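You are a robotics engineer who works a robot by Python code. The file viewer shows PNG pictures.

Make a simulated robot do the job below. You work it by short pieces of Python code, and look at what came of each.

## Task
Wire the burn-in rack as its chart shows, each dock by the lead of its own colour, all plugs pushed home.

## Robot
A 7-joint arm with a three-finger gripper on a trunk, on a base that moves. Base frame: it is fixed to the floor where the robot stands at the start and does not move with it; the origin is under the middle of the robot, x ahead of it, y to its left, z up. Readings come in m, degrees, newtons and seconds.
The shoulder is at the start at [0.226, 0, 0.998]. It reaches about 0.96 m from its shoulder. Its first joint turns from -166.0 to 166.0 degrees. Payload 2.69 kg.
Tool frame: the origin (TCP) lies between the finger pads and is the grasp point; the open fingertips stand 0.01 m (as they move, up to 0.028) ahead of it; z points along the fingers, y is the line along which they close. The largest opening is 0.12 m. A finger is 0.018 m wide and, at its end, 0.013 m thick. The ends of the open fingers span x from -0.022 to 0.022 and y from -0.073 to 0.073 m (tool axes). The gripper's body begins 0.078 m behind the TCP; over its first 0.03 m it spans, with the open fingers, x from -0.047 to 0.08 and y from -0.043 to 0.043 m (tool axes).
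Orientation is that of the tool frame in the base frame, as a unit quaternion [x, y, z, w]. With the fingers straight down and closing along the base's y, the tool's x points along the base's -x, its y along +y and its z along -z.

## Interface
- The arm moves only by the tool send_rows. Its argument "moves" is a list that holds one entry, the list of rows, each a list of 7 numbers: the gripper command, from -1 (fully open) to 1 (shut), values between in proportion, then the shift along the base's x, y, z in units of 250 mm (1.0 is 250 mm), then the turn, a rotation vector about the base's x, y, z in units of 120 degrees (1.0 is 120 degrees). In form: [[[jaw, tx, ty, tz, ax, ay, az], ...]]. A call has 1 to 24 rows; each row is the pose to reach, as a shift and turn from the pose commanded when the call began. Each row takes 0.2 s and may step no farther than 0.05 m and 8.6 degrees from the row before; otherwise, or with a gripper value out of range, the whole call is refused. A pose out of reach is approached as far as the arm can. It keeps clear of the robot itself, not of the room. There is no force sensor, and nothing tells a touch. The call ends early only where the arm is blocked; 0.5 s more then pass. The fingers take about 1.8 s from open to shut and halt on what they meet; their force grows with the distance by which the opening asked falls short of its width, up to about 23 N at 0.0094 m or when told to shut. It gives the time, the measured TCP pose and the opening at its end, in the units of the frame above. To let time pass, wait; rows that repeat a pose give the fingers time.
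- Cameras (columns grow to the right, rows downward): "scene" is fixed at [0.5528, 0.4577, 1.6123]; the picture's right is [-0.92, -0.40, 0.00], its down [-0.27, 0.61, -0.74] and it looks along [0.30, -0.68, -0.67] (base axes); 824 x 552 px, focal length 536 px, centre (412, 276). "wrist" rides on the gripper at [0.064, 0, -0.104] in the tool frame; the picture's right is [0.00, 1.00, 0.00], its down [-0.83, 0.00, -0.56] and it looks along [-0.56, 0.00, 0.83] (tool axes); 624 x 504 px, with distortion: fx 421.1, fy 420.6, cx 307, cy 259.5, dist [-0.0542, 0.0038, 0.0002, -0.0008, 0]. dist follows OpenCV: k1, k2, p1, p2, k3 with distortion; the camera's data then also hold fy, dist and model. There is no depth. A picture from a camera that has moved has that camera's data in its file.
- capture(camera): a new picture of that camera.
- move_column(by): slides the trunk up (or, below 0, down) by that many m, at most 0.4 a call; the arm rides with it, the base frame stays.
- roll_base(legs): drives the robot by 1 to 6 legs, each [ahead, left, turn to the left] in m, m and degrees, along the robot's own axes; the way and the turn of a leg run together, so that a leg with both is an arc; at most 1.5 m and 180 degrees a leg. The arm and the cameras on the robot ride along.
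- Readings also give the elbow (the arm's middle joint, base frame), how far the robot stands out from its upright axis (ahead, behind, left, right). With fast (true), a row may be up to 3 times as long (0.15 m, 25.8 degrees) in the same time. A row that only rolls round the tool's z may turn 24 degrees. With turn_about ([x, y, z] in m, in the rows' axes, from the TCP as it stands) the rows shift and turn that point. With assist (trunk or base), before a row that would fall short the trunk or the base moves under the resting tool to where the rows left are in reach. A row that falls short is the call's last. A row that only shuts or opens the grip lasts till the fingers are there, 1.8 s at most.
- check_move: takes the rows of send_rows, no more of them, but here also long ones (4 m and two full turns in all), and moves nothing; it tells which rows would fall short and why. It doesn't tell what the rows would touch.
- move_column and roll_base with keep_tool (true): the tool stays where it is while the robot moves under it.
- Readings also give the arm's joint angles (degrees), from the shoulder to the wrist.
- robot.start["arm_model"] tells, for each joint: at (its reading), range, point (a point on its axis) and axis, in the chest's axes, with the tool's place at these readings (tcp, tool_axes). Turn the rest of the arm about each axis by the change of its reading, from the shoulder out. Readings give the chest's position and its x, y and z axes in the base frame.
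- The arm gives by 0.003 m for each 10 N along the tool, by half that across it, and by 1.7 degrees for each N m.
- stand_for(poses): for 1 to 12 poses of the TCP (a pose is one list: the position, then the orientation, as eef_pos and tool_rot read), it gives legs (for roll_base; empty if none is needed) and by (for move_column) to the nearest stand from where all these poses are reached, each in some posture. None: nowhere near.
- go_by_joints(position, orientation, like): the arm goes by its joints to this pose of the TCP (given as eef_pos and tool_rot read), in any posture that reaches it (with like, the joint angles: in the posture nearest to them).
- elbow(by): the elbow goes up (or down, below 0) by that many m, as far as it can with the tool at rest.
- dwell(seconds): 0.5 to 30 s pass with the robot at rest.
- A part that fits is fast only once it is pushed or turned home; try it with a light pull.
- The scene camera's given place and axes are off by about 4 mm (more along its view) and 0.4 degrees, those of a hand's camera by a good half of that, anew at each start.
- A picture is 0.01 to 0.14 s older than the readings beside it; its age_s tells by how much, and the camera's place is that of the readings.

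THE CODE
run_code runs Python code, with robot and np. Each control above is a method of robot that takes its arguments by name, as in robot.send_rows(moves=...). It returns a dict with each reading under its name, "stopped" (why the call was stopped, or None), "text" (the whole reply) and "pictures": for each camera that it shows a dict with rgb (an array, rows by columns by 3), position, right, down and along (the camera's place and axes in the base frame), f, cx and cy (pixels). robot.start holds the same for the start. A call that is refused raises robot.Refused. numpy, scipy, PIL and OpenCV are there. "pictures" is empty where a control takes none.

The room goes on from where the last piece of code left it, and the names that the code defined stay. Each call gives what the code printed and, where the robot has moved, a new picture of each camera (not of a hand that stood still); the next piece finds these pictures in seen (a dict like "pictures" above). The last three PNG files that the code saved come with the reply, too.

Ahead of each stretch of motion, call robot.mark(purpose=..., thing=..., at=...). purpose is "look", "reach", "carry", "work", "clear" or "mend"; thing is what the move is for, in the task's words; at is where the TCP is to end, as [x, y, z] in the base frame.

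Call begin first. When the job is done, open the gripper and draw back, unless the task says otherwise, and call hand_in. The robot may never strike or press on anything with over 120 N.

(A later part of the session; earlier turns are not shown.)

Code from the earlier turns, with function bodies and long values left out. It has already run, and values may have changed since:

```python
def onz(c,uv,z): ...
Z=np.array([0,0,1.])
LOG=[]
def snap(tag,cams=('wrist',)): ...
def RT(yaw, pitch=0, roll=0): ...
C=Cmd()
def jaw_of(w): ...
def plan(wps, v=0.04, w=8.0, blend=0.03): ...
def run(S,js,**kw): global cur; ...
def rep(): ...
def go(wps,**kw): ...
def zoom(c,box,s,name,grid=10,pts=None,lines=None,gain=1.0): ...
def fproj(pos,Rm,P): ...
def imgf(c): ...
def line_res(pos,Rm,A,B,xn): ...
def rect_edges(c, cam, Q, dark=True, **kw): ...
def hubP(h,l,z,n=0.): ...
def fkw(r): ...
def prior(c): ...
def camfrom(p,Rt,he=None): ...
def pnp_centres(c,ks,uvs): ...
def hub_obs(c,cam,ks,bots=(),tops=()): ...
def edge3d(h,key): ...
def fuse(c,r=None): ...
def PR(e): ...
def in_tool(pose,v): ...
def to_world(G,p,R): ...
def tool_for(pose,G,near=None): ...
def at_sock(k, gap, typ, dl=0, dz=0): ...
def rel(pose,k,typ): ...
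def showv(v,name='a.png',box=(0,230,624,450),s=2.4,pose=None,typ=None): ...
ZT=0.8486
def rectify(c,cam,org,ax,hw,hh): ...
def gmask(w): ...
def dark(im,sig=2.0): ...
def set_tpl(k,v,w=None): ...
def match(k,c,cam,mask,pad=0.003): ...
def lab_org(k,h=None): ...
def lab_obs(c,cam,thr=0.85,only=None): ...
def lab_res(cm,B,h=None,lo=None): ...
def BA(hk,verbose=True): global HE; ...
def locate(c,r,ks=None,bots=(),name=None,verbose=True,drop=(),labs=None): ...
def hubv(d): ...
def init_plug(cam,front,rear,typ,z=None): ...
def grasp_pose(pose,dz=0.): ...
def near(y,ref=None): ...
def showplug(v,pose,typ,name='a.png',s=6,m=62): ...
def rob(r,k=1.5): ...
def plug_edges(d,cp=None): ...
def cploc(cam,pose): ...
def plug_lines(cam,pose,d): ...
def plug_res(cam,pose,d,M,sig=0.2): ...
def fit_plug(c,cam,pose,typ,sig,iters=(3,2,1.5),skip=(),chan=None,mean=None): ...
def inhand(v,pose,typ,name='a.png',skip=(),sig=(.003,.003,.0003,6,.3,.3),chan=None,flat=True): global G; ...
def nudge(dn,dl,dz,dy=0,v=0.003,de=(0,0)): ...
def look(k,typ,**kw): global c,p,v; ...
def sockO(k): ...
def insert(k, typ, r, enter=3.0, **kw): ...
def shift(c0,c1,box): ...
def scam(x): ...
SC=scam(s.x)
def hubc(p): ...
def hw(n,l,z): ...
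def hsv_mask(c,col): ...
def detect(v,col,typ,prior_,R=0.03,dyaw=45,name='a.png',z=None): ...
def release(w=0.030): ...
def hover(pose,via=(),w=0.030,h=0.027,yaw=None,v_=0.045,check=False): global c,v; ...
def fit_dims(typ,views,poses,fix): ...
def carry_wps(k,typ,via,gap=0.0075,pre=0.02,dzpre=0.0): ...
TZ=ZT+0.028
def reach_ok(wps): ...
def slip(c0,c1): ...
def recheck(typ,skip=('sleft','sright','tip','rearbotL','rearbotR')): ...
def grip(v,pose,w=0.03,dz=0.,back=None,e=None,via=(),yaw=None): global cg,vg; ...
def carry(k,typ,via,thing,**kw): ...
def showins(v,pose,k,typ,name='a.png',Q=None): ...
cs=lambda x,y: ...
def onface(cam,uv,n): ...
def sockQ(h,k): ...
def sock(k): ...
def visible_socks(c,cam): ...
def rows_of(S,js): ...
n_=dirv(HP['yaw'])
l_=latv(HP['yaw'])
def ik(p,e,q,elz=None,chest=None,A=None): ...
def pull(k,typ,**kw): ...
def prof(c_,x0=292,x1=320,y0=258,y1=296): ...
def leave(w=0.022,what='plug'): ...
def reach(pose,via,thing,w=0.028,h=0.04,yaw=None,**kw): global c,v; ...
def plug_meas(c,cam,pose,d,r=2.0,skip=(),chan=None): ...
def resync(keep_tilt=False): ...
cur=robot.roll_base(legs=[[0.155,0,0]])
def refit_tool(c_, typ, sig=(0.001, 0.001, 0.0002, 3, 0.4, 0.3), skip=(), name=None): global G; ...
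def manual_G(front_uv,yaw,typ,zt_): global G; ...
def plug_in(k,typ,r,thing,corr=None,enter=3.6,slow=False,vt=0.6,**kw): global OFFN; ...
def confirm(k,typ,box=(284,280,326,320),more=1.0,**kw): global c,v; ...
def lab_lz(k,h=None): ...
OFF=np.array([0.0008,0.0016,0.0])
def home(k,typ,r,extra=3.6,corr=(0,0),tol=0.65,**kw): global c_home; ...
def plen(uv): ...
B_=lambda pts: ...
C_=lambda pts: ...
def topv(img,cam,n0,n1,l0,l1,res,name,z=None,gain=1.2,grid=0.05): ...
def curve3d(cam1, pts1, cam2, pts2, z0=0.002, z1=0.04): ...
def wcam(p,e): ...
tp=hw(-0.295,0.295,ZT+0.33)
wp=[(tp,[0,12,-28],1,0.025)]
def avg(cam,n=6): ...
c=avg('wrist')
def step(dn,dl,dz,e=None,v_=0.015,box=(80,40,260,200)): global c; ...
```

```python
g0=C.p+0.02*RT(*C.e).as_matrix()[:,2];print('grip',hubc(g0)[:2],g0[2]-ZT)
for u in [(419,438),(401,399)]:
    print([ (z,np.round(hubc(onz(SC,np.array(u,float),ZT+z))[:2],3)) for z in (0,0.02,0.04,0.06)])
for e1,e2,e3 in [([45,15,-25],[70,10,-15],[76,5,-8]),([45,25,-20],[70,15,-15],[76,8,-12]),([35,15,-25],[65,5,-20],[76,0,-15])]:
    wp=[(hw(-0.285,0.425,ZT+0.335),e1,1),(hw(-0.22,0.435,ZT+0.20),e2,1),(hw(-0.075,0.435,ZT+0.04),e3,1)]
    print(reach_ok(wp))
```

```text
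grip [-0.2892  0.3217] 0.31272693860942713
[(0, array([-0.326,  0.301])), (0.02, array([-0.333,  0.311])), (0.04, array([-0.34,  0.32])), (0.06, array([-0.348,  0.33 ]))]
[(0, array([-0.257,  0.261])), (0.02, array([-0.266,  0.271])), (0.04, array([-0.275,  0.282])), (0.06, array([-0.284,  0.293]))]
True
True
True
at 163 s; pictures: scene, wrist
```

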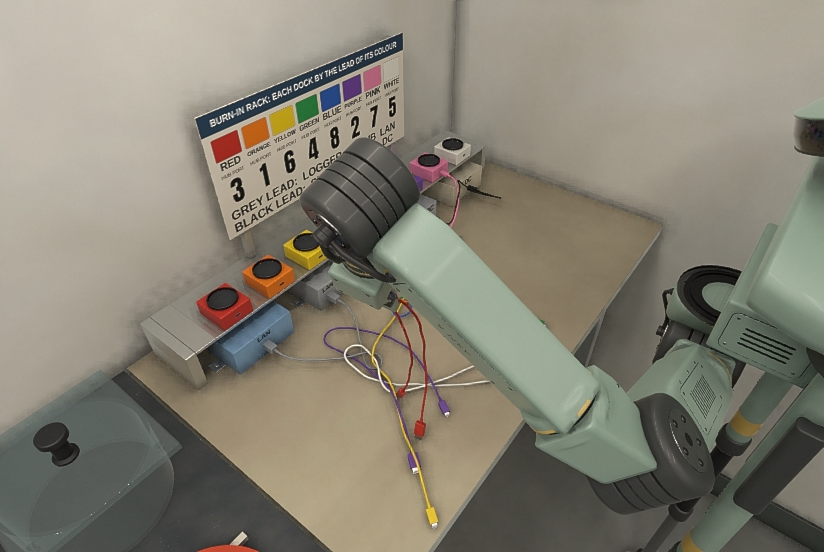

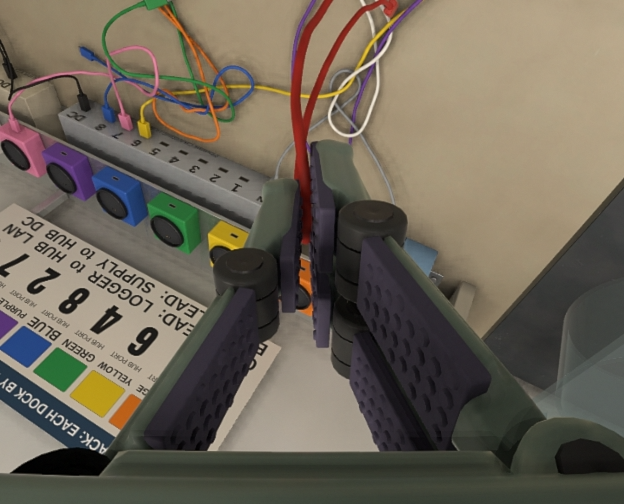

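```python
wp=[(hw(-0.29,0.385,ZT+0.365),[22,20,-25],1,0.02),(hw(-0.27,0.435,ZT+0.35),[58,18,-20],1,0.015),(hw(-0.255,0.437,ZT+0.295),[72,12,-15],1,0.015),(hw(-0.17,0.437,ZT+0.21),[76,8,-12],1,0.03),(hw(-0.085,0.437,ZT+0.085),[76,3,-8],1,0.03),(hw(-0.07,0.437,ZT+0.038),[76,0,-8],1,0.015)]
if reach_ok(wp):
    robot.mark(purpose='carry',thing='red lead, laid clear on the bench',at=[float(x) for x in wp[-1][0]])
    go(wp,w=8.3)
    sc=avg('scene',4);topv(sc,SC,-0.46,0.06,-0.42,0.53,0.0008,'a.png')
```

```text
t 169.5 cmd [1.0257 0.1004 0.8866] [76.  0. -8.] err mm [2.  1.4 0.8] deg [0.01 0.27 0.51] w 0.002 q [-62.0, 95.2, 76.0, 42.9, 94.4, 96.1, 108.7] chest z 1.0012
at 170 s; pictures: scene, wrist, a.png
```

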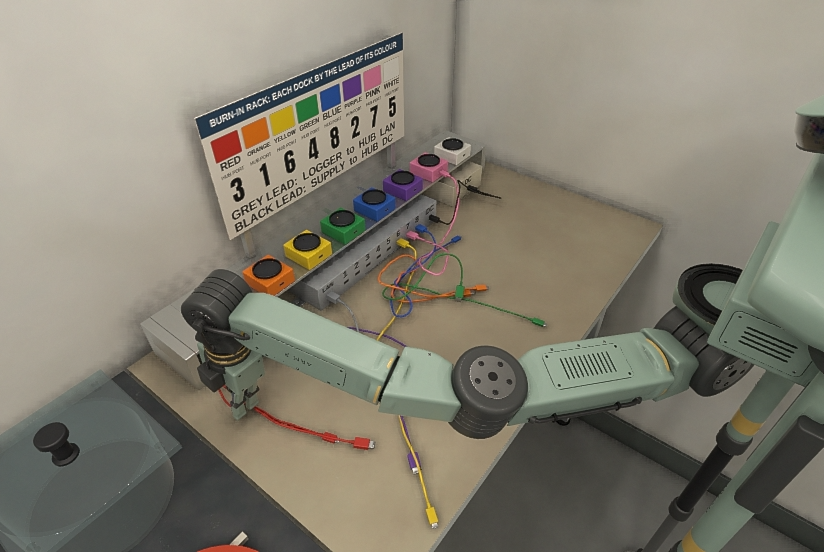

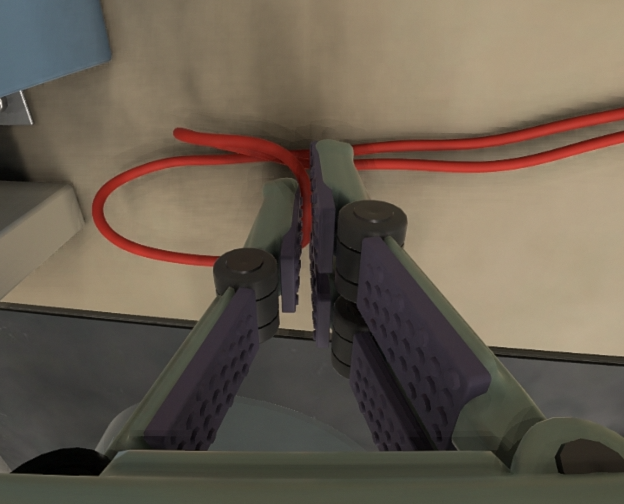

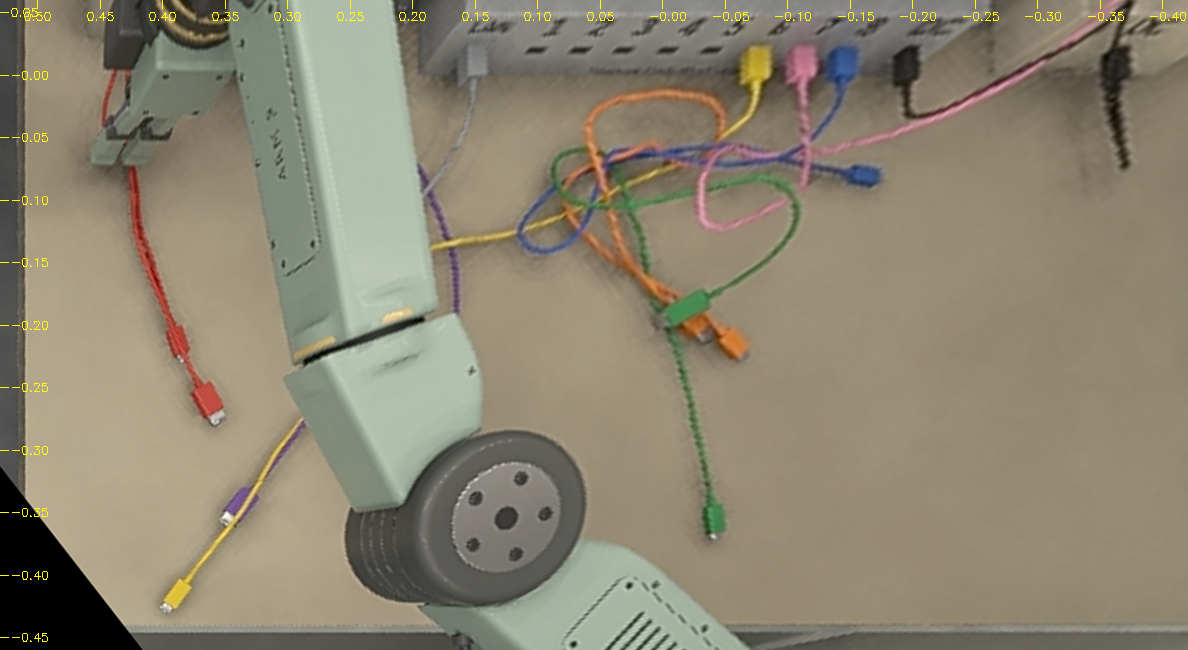

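```python
robot.mark(purpose='clear',thing='red lead',at=[float(x) for x in C.p+0.08*Z])
release(0.022)
j=jaw_of(0.028)
wp=[(C.p+0.06*Z,[76,0,-6],jaw_of(0.022),0.03),(hw(-0.12,0.36,ZT+0.13),[76,0,0],j),(hw(-0.20,0.225,ZT+0.13),[76,0,0],j)]
if reach_ok(wp):
    go(wp,v=0.046);c=avg('wrist',4);v=locate(c,cur);vL=v
    zoom(c,(0,0,624,330),2,'a.png',grid=50,gain=1.2)
    sc=avg('scene',4);topv(sc,SC,-0.46,0.06,-0.42,0.53,0.0008,'b.png')
```

```text
t 172.7 cmd [ 0.8494 -0.0751  0.9786] [76.  0.  0.] err mm [-0.   1.1 -1.1] deg [-0.06  0.58  0.56] w 0.028 q [-81.3, 109.0, 74.3, 97.6, 68.9, 102.9, 68.8] chest z 0.997
locate [] [] d mm [0. 0. 0.] deg [0. 0. 0.] rms 0.0 off [-0.58  0.63 -1.22]
at 173 s; pictures: scene, wrist, a.png, b.png
```

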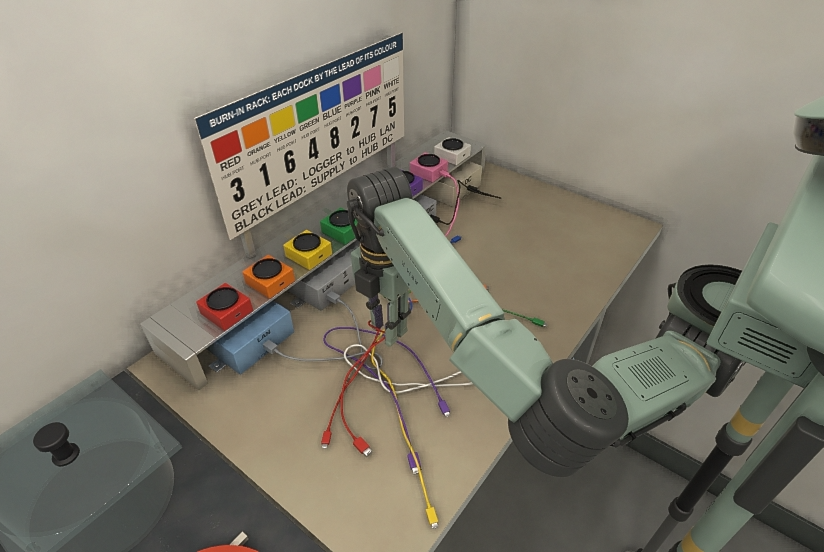

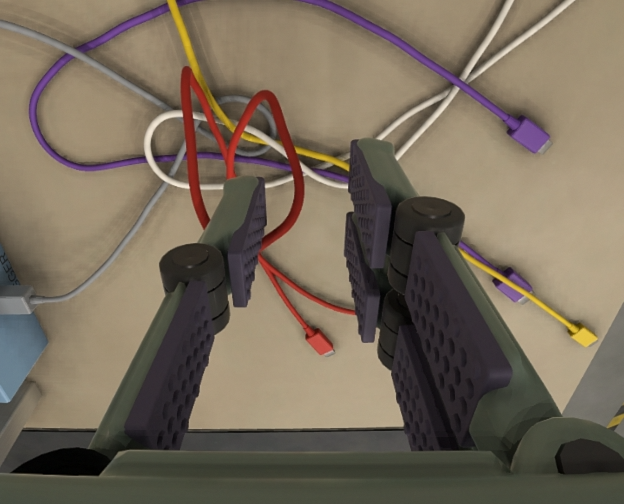

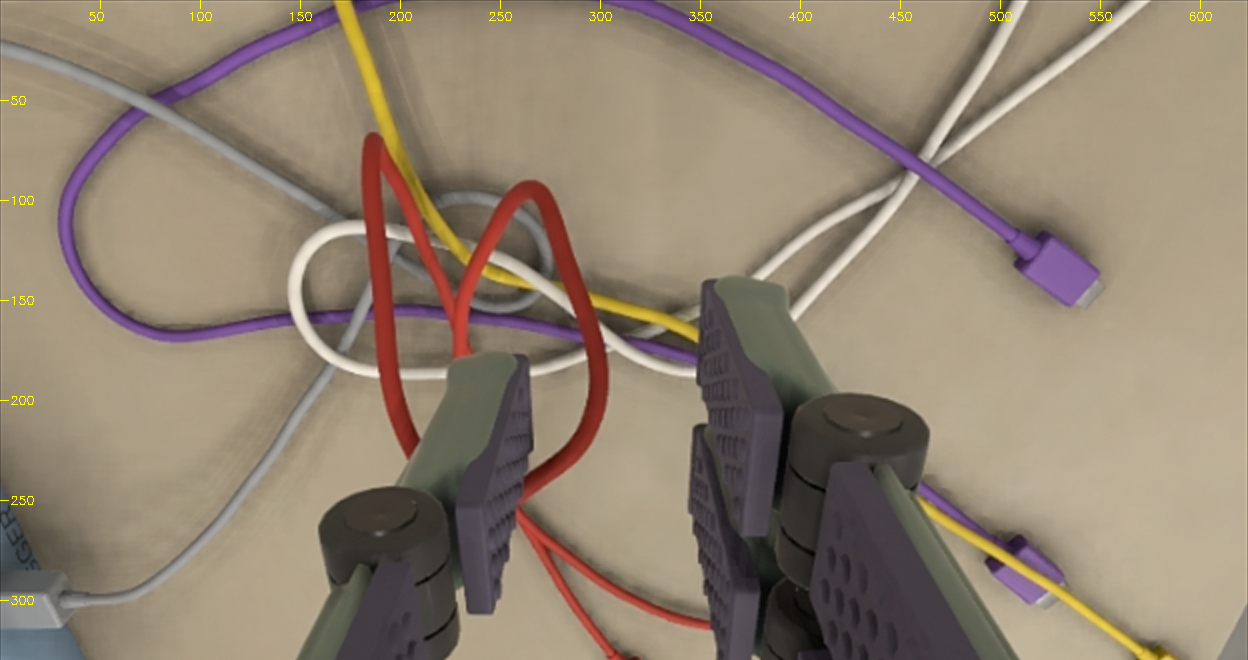

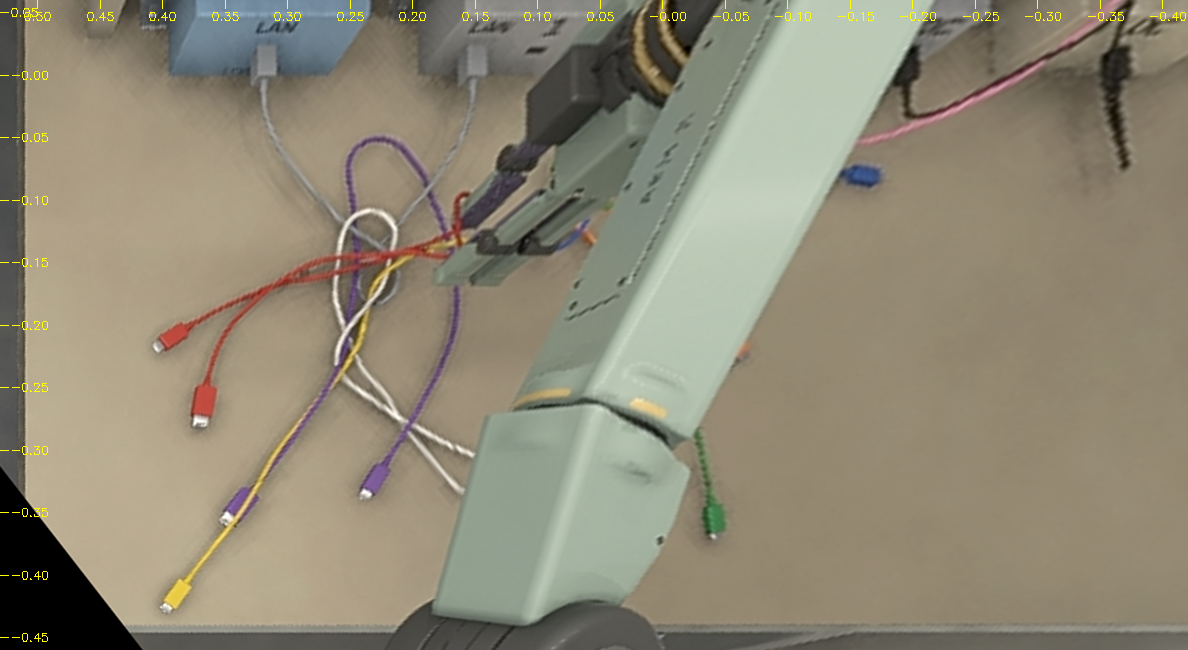

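```python
zoom(sc,(330,280,430,400),9,'a.png',grid=10,gain=1.3)
zoom(c,(130,50,400,290),4,'b.png',grid=20,gain=1.2)
```

```text
at 173 s; pictures: a.png, b.png
```

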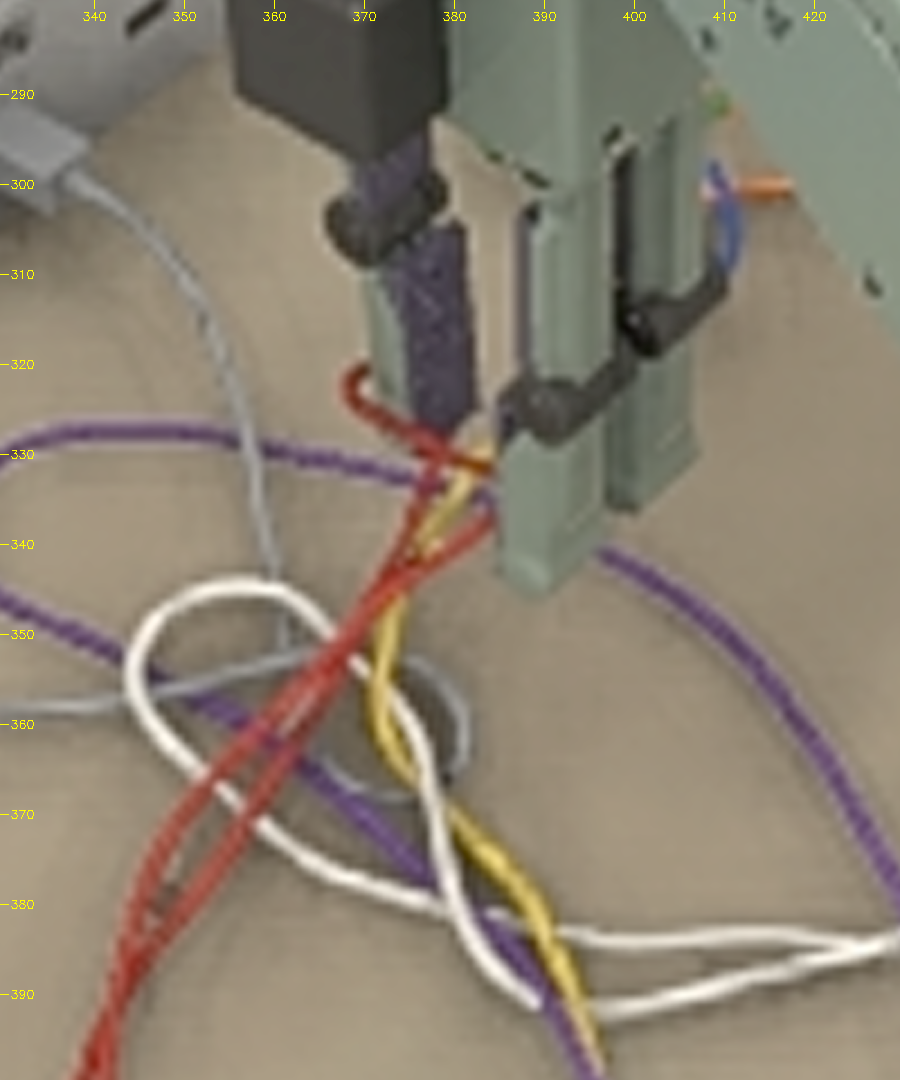

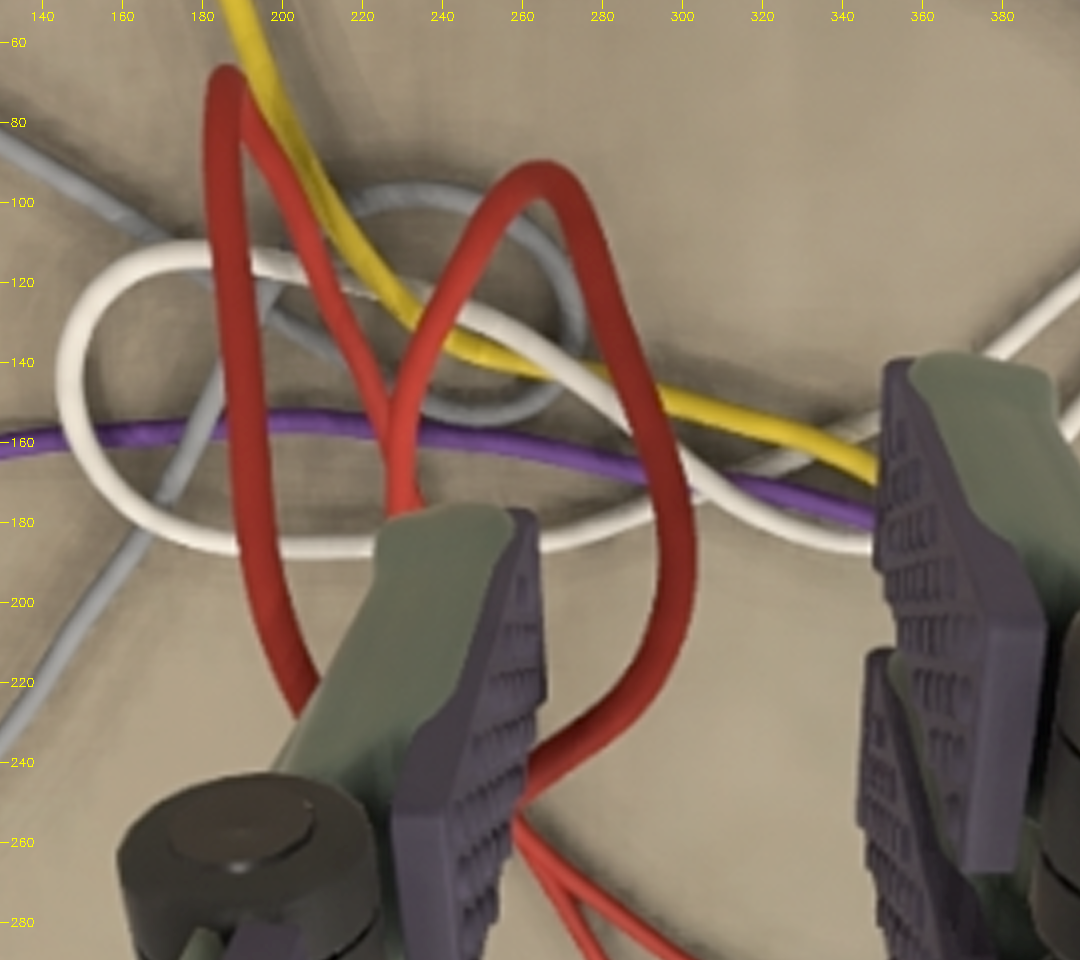

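```python
wp=[(hw(-0.15,0.31,ZT+0.115),[76,0,0],j,0.03),(hw(-0.105,0.425,ZT+0.115),[76,0,0],j,0.03),(hw(-0.08,0.44,ZT+0.16),[76,0,-8],j,0.025),(hw(-0.10,0.43,ZT+0.25),[76,5,-15],j,0.03)]
if reach_ok(wp):
    robot.mark(purpose='mend',thing='red lead, looped on the thumb',at=[float(x) for x in wp[-1][0]])
    go(wp)
    sc=avg('scene',4);topv(sc,SC,-0.46,0.06,-0.42,0.53,0.0008,'b.png')
```

```text
t 175.9 cmd [0.9949 0.1006 1.0986] [ 76.   5. -15.] err mm [ 0.9  2.1 -0.4] deg [-0.23  0.5   0.69] w 0.028 q [-63.8, 115.9, 79.8, 38.5, 80.5, 101.0, 111.6] chest z 0.997
at 176 s; pictures: scene, wrist, b.png
```

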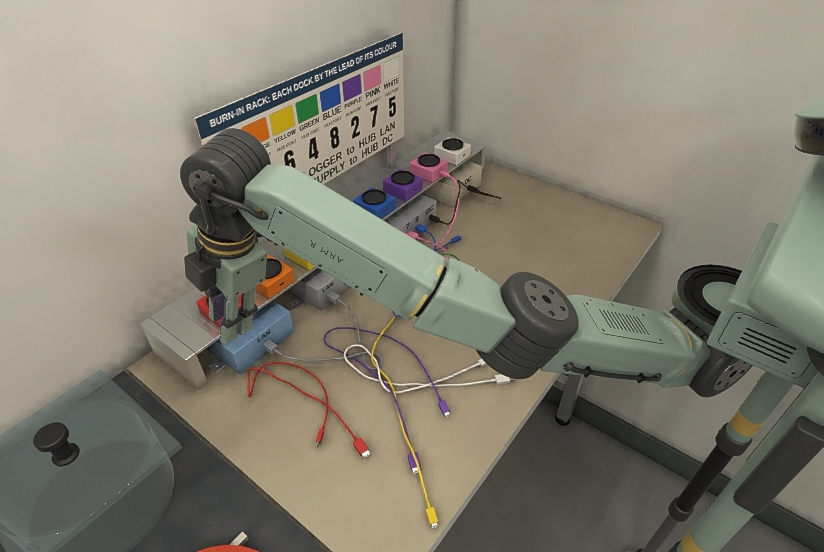

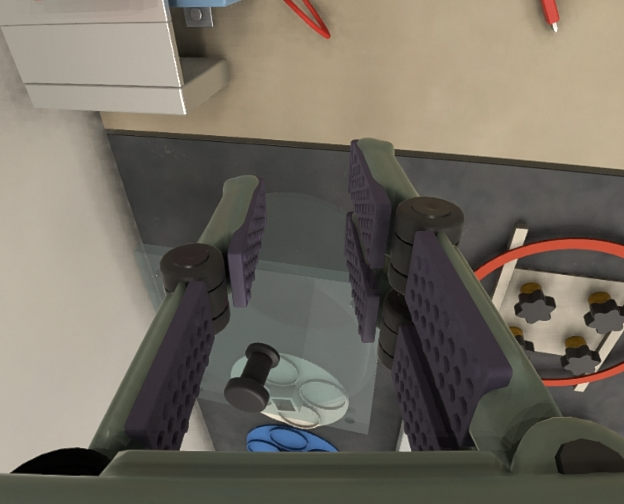

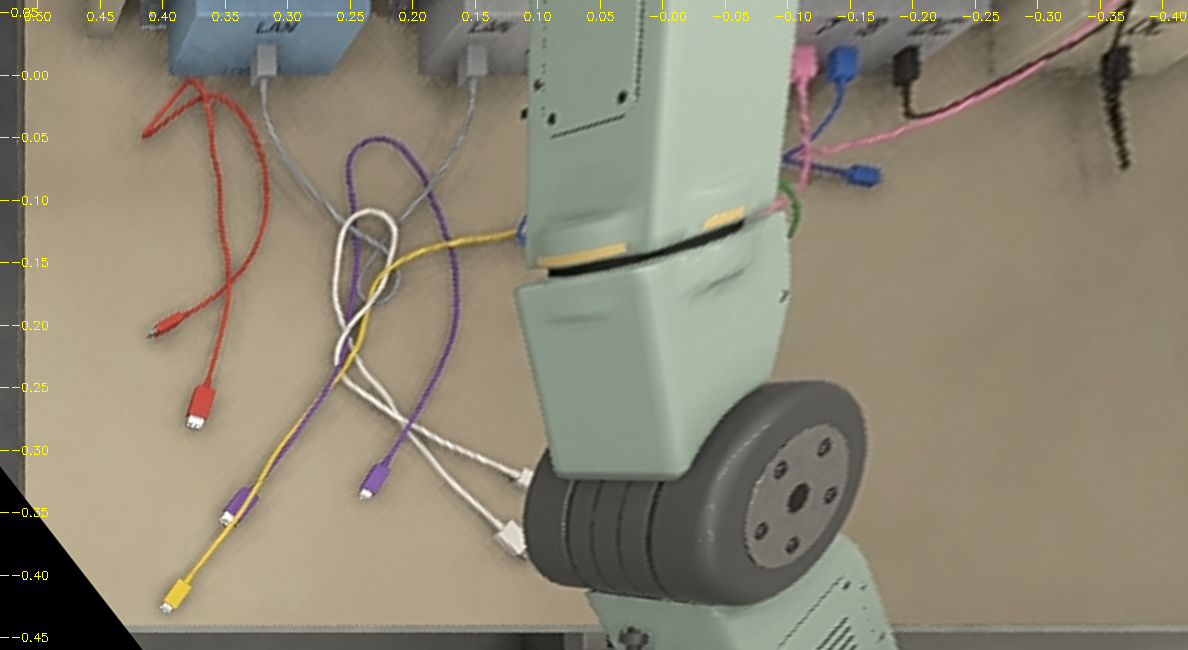

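```python
wp=[(hw(-0.13,0.15,ZT+0.19),[135,0,0],jaw_of(0.09)),(hw(-0.125,-0.005,ZT+0.15),[168,0,0],jaw_of(0.09))]
if reach_ok(wp):
    robot.mark(purpose='reach',thing='orange lead, big plug',at=[float(x) for x in hw(-0.2,-0.02,TZ)])
    go(wp,v=0.046,w=8.3);c=avg('wrist',4);v=locate(c,cur);vM=v
    zoom(c,(0,0,624,400),2,'a.png',grid=50,gain=1.2)
    sc=avg('scene',4);zoom(sc,(365,215,565,345),6,'b.png',grid=10,gain=1.3)
```

```text
t 179.0 cmd [ 0.8681 -0.3162  0.9986] [168.   0.   0.] err mm [ 0.6  0.4 -1.1] deg [0.18 0.65 0.41] w 0.0903 q [-51.9, 116.1, 79.5, 91.6, 62.6, 98.9, -46.4] chest z 0.9995
locate [] [] d mm [0. 0. 0.] deg [0. 0. 0.] rms 0.0 off [ 0.24  0.66 -0.28]
at 179 s; pictures: scene, wrist, a.png, b.png
```

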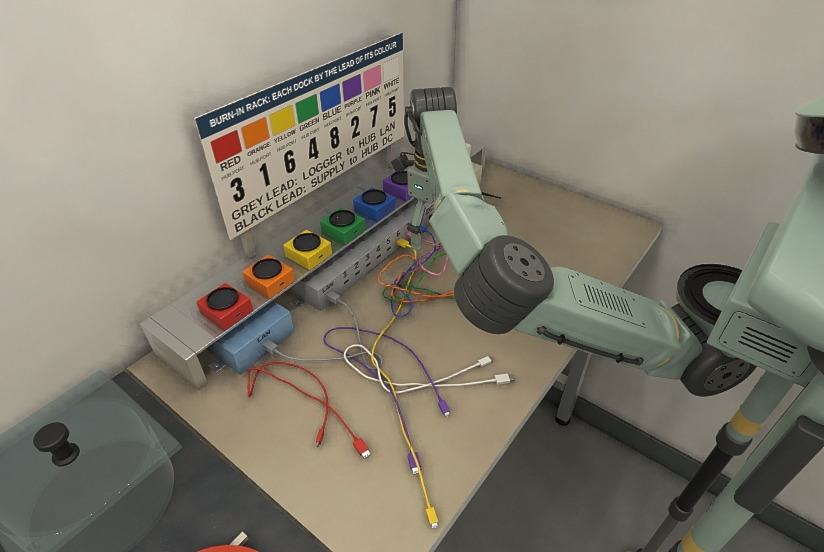

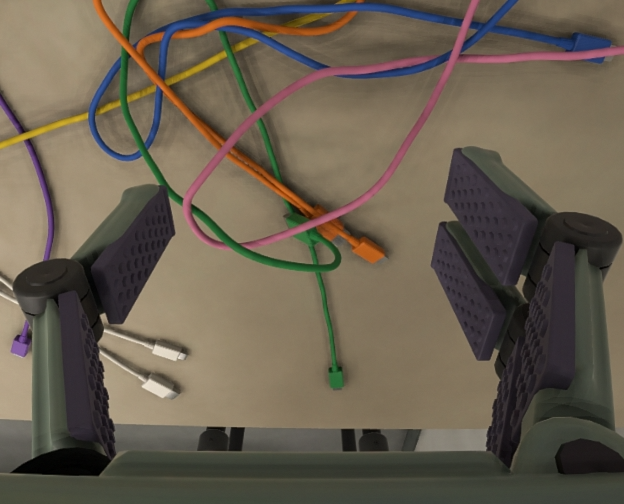

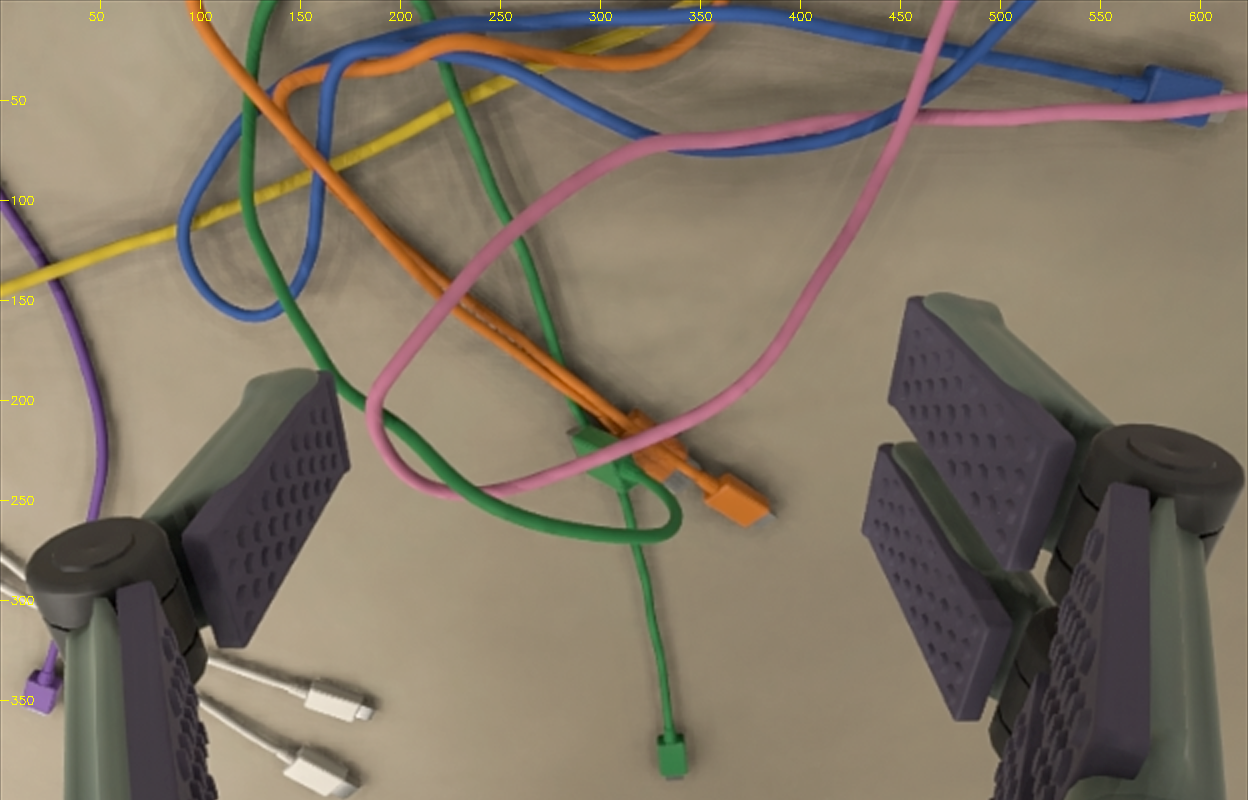

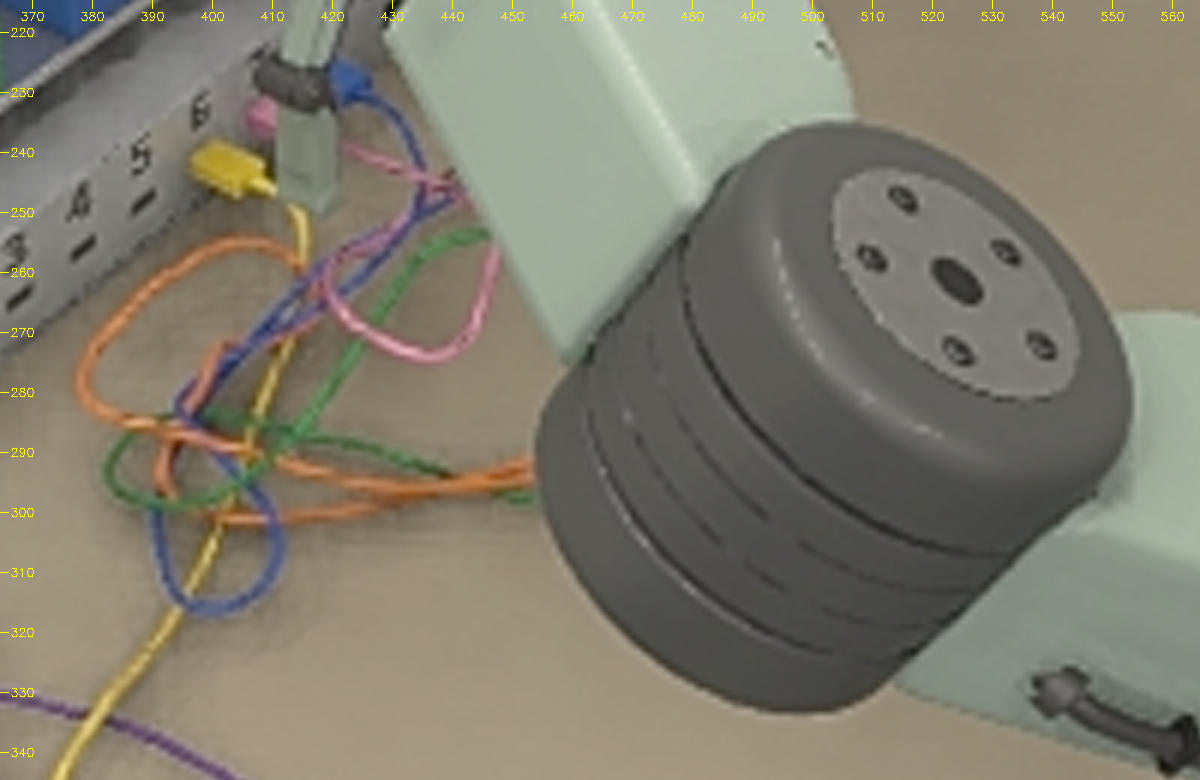

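```python
scs=[p for p in LOG if p['cam']=='scene']
for i,p in list(enumerate(LOG))[-12:]: print(i,p['tag'],p['cam'],np.round(hubc(np.array(p['eef_pos'])),3))
s0=[p for p in LOG if p['cam']=='scene' and abs(hubc(np.array(p['eef_pos']))[0]+0.07)<0.01 and hubc(np.array(p['eef_pos']))[1]>0.4][-1]
zoom(s0,(370,215,510,325),8,'a.png',grid=10,gain=1.3)
zoom(c,(250,170,410,300),7,'b.png',grid=10,gain=1.3)
```

```text
109 s scene [-0.294  0.298  0.305]
110 s scene [-0.294  0.298  0.305]
111 s scene [-0.294  0.298  0.305]
112 bundle wrist [-0.294  0.298  0.305]
113 x wrist [-0.294  0.298  0.305]
114 x wrist [-0.295  0.332  0.304]
115 x scene [-0.068  0.439  0.013]
116 x wrist [-0.2    0.226  0.103]
117 x scene [-0.2    0.226  0.103]
118 x scene [-0.1    0.432  0.224]
119 x wrist [-0.125 -0.004  0.123]
120 x scene [-0.125 -0.004  0.123]
at 179 s; pictures: a.png, b.png
```

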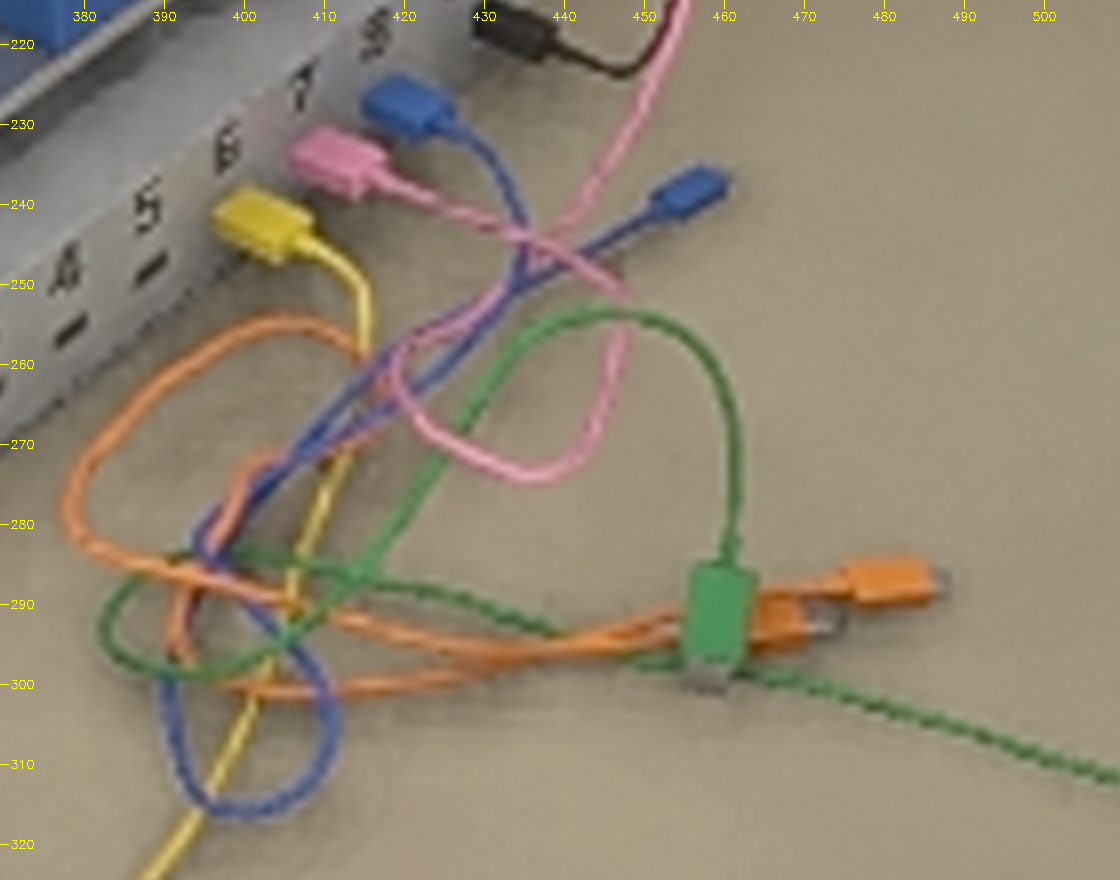

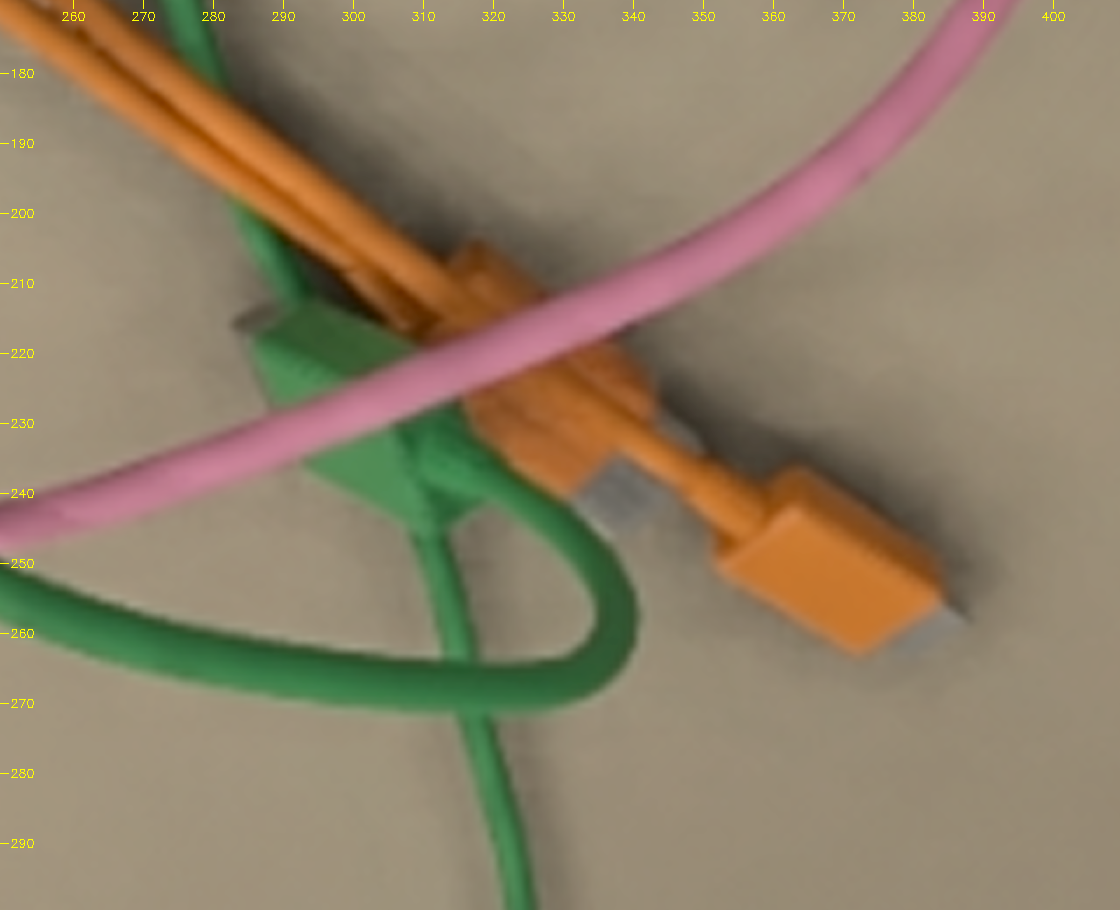

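```python
gS=[(460.5,285),(461.5,276),(461,267),(458,259),(452,254.5),(445,253.3),(438,255),(433,259),(428,267),(422,277),(415,286.5),(409,292.5),(401,297.5),(393,299),(386,297),(382.5,293),(384,288),(390,284.5),(398,283.8),(412,286),(425,288.5),(440,294),(455,297.5),(470,300),(490,306)]
gW=[(314,235),(327,243),(337,255),(330,266),(312,268),(285,266),(255,257),(230,242),(205,216),(178,197),(160,177),(143,147),(128,117),(123,90),(124,50),(128,15)]
print('green');Gc=curve3d(vM['cam'],gW,SC,gS[:17],0.002,0.11)
pS=[(417,236.5),(428,241.5),(440,246.5),(447,251),(447,258),(445,266),(441,272),(435,274),(428,272),(421,268),(418.5,262),(421,257),(428,254),(434,249),(441,241),(448,230)]
pW=[(470,10),(455,60),(435,105),(405,150),(370,195),(330,217),(290,233),(250,245),(215,245),(195,228),(186,203),(200,178),(232,143),(265,107),(310,75),(350,70),(420,62)]
print('pink');Pc=curve3d(vM['cam'],pW,SC,pS,0.002,0.11)
oS=[(416,260),(410,255.5),(403,254.7),(396,258),(387,265),(380,272),(378,279),(382,283),(392,286),(405,289.5),(420,293.5),(435,295.5),(450,291.5),(465,289),(474,288)]
print('orange upper');Oc=curve3d(vM['cam'],[(97,3),(115,30),(140,60),(165,88),(200,125),(240,155),(280,187),(310,210),(345,233)],SC,oS[5:],0.002,0.07)
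```

```text
green
(314, 235) n,l [-0.1554 -0.0093] h 0.0935 res 0.07
(327, 243) n,l [-0.1882 -0.0192] h 0.0475 res 0.01
(337, 255) n,l [-0.179  -0.0225] h 0.0735 res 0.03
(330, 266) n,l [-0.1782 -0.0183] h 0.0845 res 0.03
(312, 268) n,l [-0.1922 -0.0104] h 0.067 res 0.08
(285, 266) n,l [-0.2023  0.0047] h 0.0515 res 0.03
(255, 257) n,l [-0.158   0.0154] h 0.108 res 0.08
(230, 242) n,l [-0.1532  0.026 ] h 0.1045 res 0.11
(205, 216) n,l [-0.1486  0.0385] h 0.091 res 0.11
(178, 197) n,l [-0.147   0.0536] h 0.0765 res 0.06
(160, 177) n,l [-0.143  0.065] h 0.0635 res 0.1
(143, 147) n,l [-0.1347  0.0774] h 0.0455 res 0.04
(128, 117) n,l [-0.1235  0.0877] h 0.032 res 0.05
(123, 90) n,l [-0.1121  0.0915] h 0.0225 res 0.11
(124, 50) n,l [-0.094   0.0913] h 0.012 res 0.13
(128, 15) n,l [-0.078   0.0885] h 0.0055 res 0.03
pink
(470, 10) n,l [-0.0683 -0.0775] h 0.0365 res 0.04
(455, 60) n,l [-0.0891 -0.0736] h 0.041 res 0.09
(435, 105) n,l [-0.1086 -0.0661] h 0.0475 res 0.06
(405, 150) n,l [-0.1272 -0.0521] h 0.0595 res 0.06
(370, 195) n,l [-0.1304 -0.0298] h 0.1035 res 0.08
(330, 217) n,l [-0.1448 -0.0155] h 0.096 res 0.06
(290, 233) n,l [-0.1627  0.0016] h 0.08 res 0.12
(250, 245) n,l [-0.1698  0.0208] h 0.0805 res 0.12
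(215, 245) n,l [-0.1693  0.0375] h 0.082 res 0.08
(195, 228) n,l [-0.1595  0.0457] h 0.083 res 0.09
(186, 203) n,l [-0.1459  0.0479] h 0.0845 res 0.06
(200, 178) n,l [-0.1275  0.0369] h 0.0985 res 0.06
(232, 143) n,l [-0.1181  0.0258] h 0.084 res 0.03
(265, 107) n,l [-0.112   0.0148] h 0.05 res 0.01
(310, 75) n,l [-0.1014 -0.0063] h 0.0265 res 0.08
(350, 70) n,l [-0.0944 -0.0239] h 0.049 res 0.05
(420, 62) n,l [-0.0908 -0.0572] h 0.041 res 0.06
orange upper
(97, 3) n,l [-0.0708  0.0892] h 0.0395 res 0.09
(115, 30) n,l [-0.0819  0.0842] h 0.037 res 0.13
(140, 60) n,l [-0.0955  0.0764] h 0.0325 res 0.1
(165, 88) n,l [-0.1094  0.0674] h 0.028 res 0.17
(200, 125) n,l [-0.1305  0.0533] h 0.02 res 0.05
(240, 155) n,l [-0.1509  0.0334] h 0.0105 res 0.1
(280, 187) n,l [-0.171   0.0095] h 0.0105 res 0.07
(310, 210) n,l [-0.1861 -0.0098] h 0.0115 res 0.08
(345, 233) n,l [-0.204  -0.0342] h 0.009 res 0.07
at 179 s; pictures: none, as the robot has not moved
```

```python
yg=242.
j=jaw_of(0.024)
gp=hw(-0.180,-0.014,ZT+0.076+0.028)
wp=[(gp+[0,0,0.03]-OFF,[yg,0,0],j)]
if reach_ok(wp):
    robot.mark(purpose='reach',thing='green lead, behind its big plug',at=[float(x) for x in gp])
    S,js=plan(wp,v=0.046,w=15);run(S,js,fast=True);rep()
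    c=avg('wrist',4);v=locate(c,cur)
    zoom(c,(120,0,500,380),3,'a.png',grid=20,gain=1.2)
```

```text
t 180.8 cmd [ 0.8118 -0.3136  0.9826] [242.   0.   0.] err mm [1.3 1.6 0.8] deg [0.   0.55 0.47] w 0.0236 q [-58.2, 113.0, 73.4, 105.4, 63.1, 97.8, -128.8] chest z 0.9983
locate [] [] d mm [0. 0. 0.] deg [0. 0. 0.] rms 0.0 off [0.16 2.12 0.11]
at 181 s; pictures: scene, wrist, a.png
```

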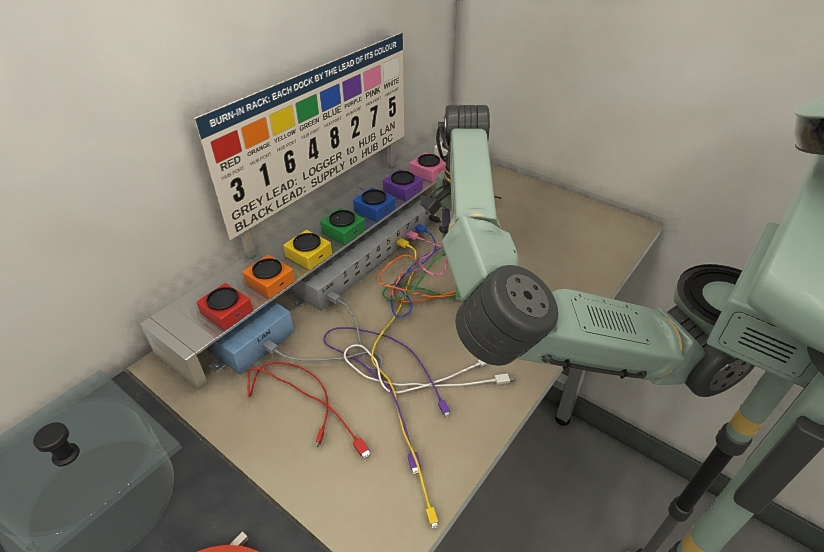

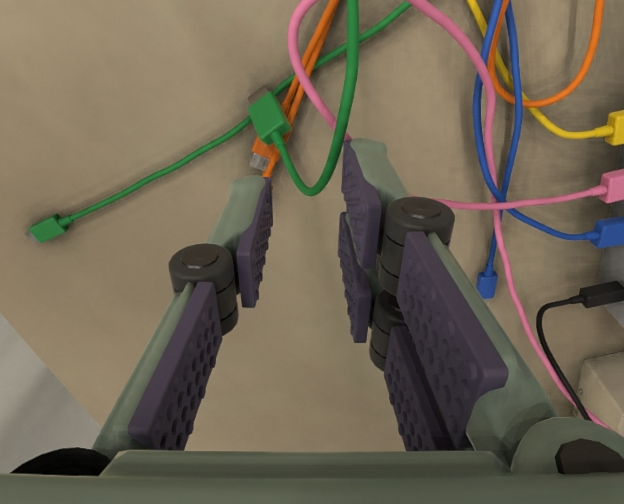

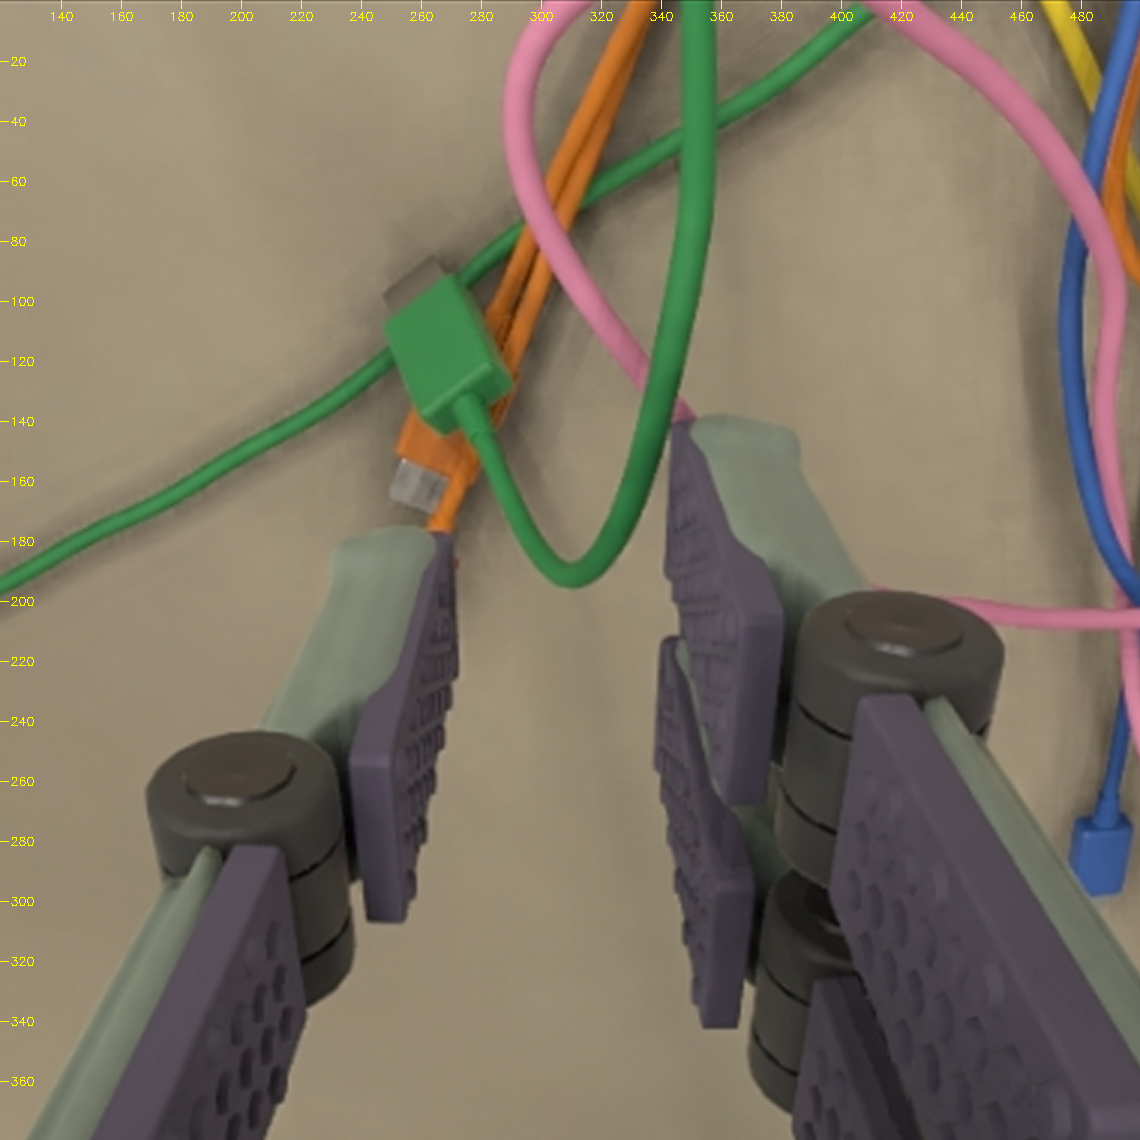

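```python
gW2=[(352,5),(352,40),(350,75),(345,108),(339,135),(332,162),(324,181),(316,190),(309,191),(300,183),(290,165),(281,147),(275,136)]
gWd=[(205,216),(218,231),(232,243),(255,257),(285,266),(312,268),(326,268),(335,264),(338,257),(335,250),(327,243),(314,235)]
print('green');Gc=curve3d(v['cam'],gW2,vM['cam'],gWd,0.02,0.11)
print('pink');Pc=curve3d(v['cam'],[(300,10),(292,40),(298,65),(312,92),(330,118),(347,138)],vM['cam'],[(405,150),(370,195),(330,217),(290,233),(250,245),(215,245),(195,228)],0.03,0.11)
```

```text
green
(352, 5) n,l [-0.1517  0.0392] h 0.0865 res 0.14
(352, 40) n,l [-0.1544  0.0307] h 0.0965 res 0.22
(350, 75) n,l [-0.1572  0.0222] h 0.1025 res 0.21
(345, 108) n,l [-0.1607  0.0136] h 0.105 res 0.32
(339, 135) n,l [-0.1643  0.0055] h 0.104 res 0.15
(332, 162) n,l [-0.1691 -0.0143] h 0.075 res 0.22
(324, 181) n,l [-0.174  -0.0209] h 0.0765 res 0.05
(316, 190) n,l [-0.1776 -0.0208] h 0.0835 res 0.06
(309, 191) n,l [-0.1807 -0.022 ] h 0.0805 res 2.15
(300, 183) n,l [-0.1838 -0.0194] h 0.0765 res 0.13
(290, 165) n,l [-0.1893 -0.0212] h 0.049 res 0.08
(281, 147) n,l [-0.1876 -0.0039] h 0.073 res 0.14
(275, 136) n,l [-0.1953 -0.0125] h 0.0275 res 0.23
pink
(300, 10) n,l [-0.1679  0.0414] h 0.079 res 0.2
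(292, 40) n,l [-0.173  0.033] h 0.076 res 0.09
(298, 65) n,l [-0.1731  0.0246] h 0.0755 res 0.14
(312, 92) n,l [-0.1704  0.0143] h 0.0755 res 0.37
(330, 118) n,l [-0.1661  0.0033] h 0.0755 res 0.34
(347, 138) n,l [-0.1613 -0.0057] h 0.076 res 0.15
at 181 s; pictures: none, as the robot has not moved
```

```python
p=hw(-0.174,-0.010,ZT+0.083+0.028)-OFF
S,js=plan([(p+[0,0,0.016],[yg-4,0,0],j,0.012),(p,[yg-6,0,0],j,0.012)]);S=np.vstack([S,S[-1]]);js=js+[1.0]
run(S,js);rep();cg=snap('grip')
zoom(cg,(120,0,500,380),2.5,'a.png',grid=20,gain=1.2)
```

```text
t 182.7 cmd [ 0.8185 -0.3112  0.9596] [236.   0.   0.] err mm [ 1.8  1.7 -0.9] deg [0.05 0.48 0.65] w 0.002 q [-57.9, 110.6, 75.3, 106.3, 65.9, 96.7, -122.8] chest z 0.9983
at 183 s; pictures: scene, wrist, a.png
```

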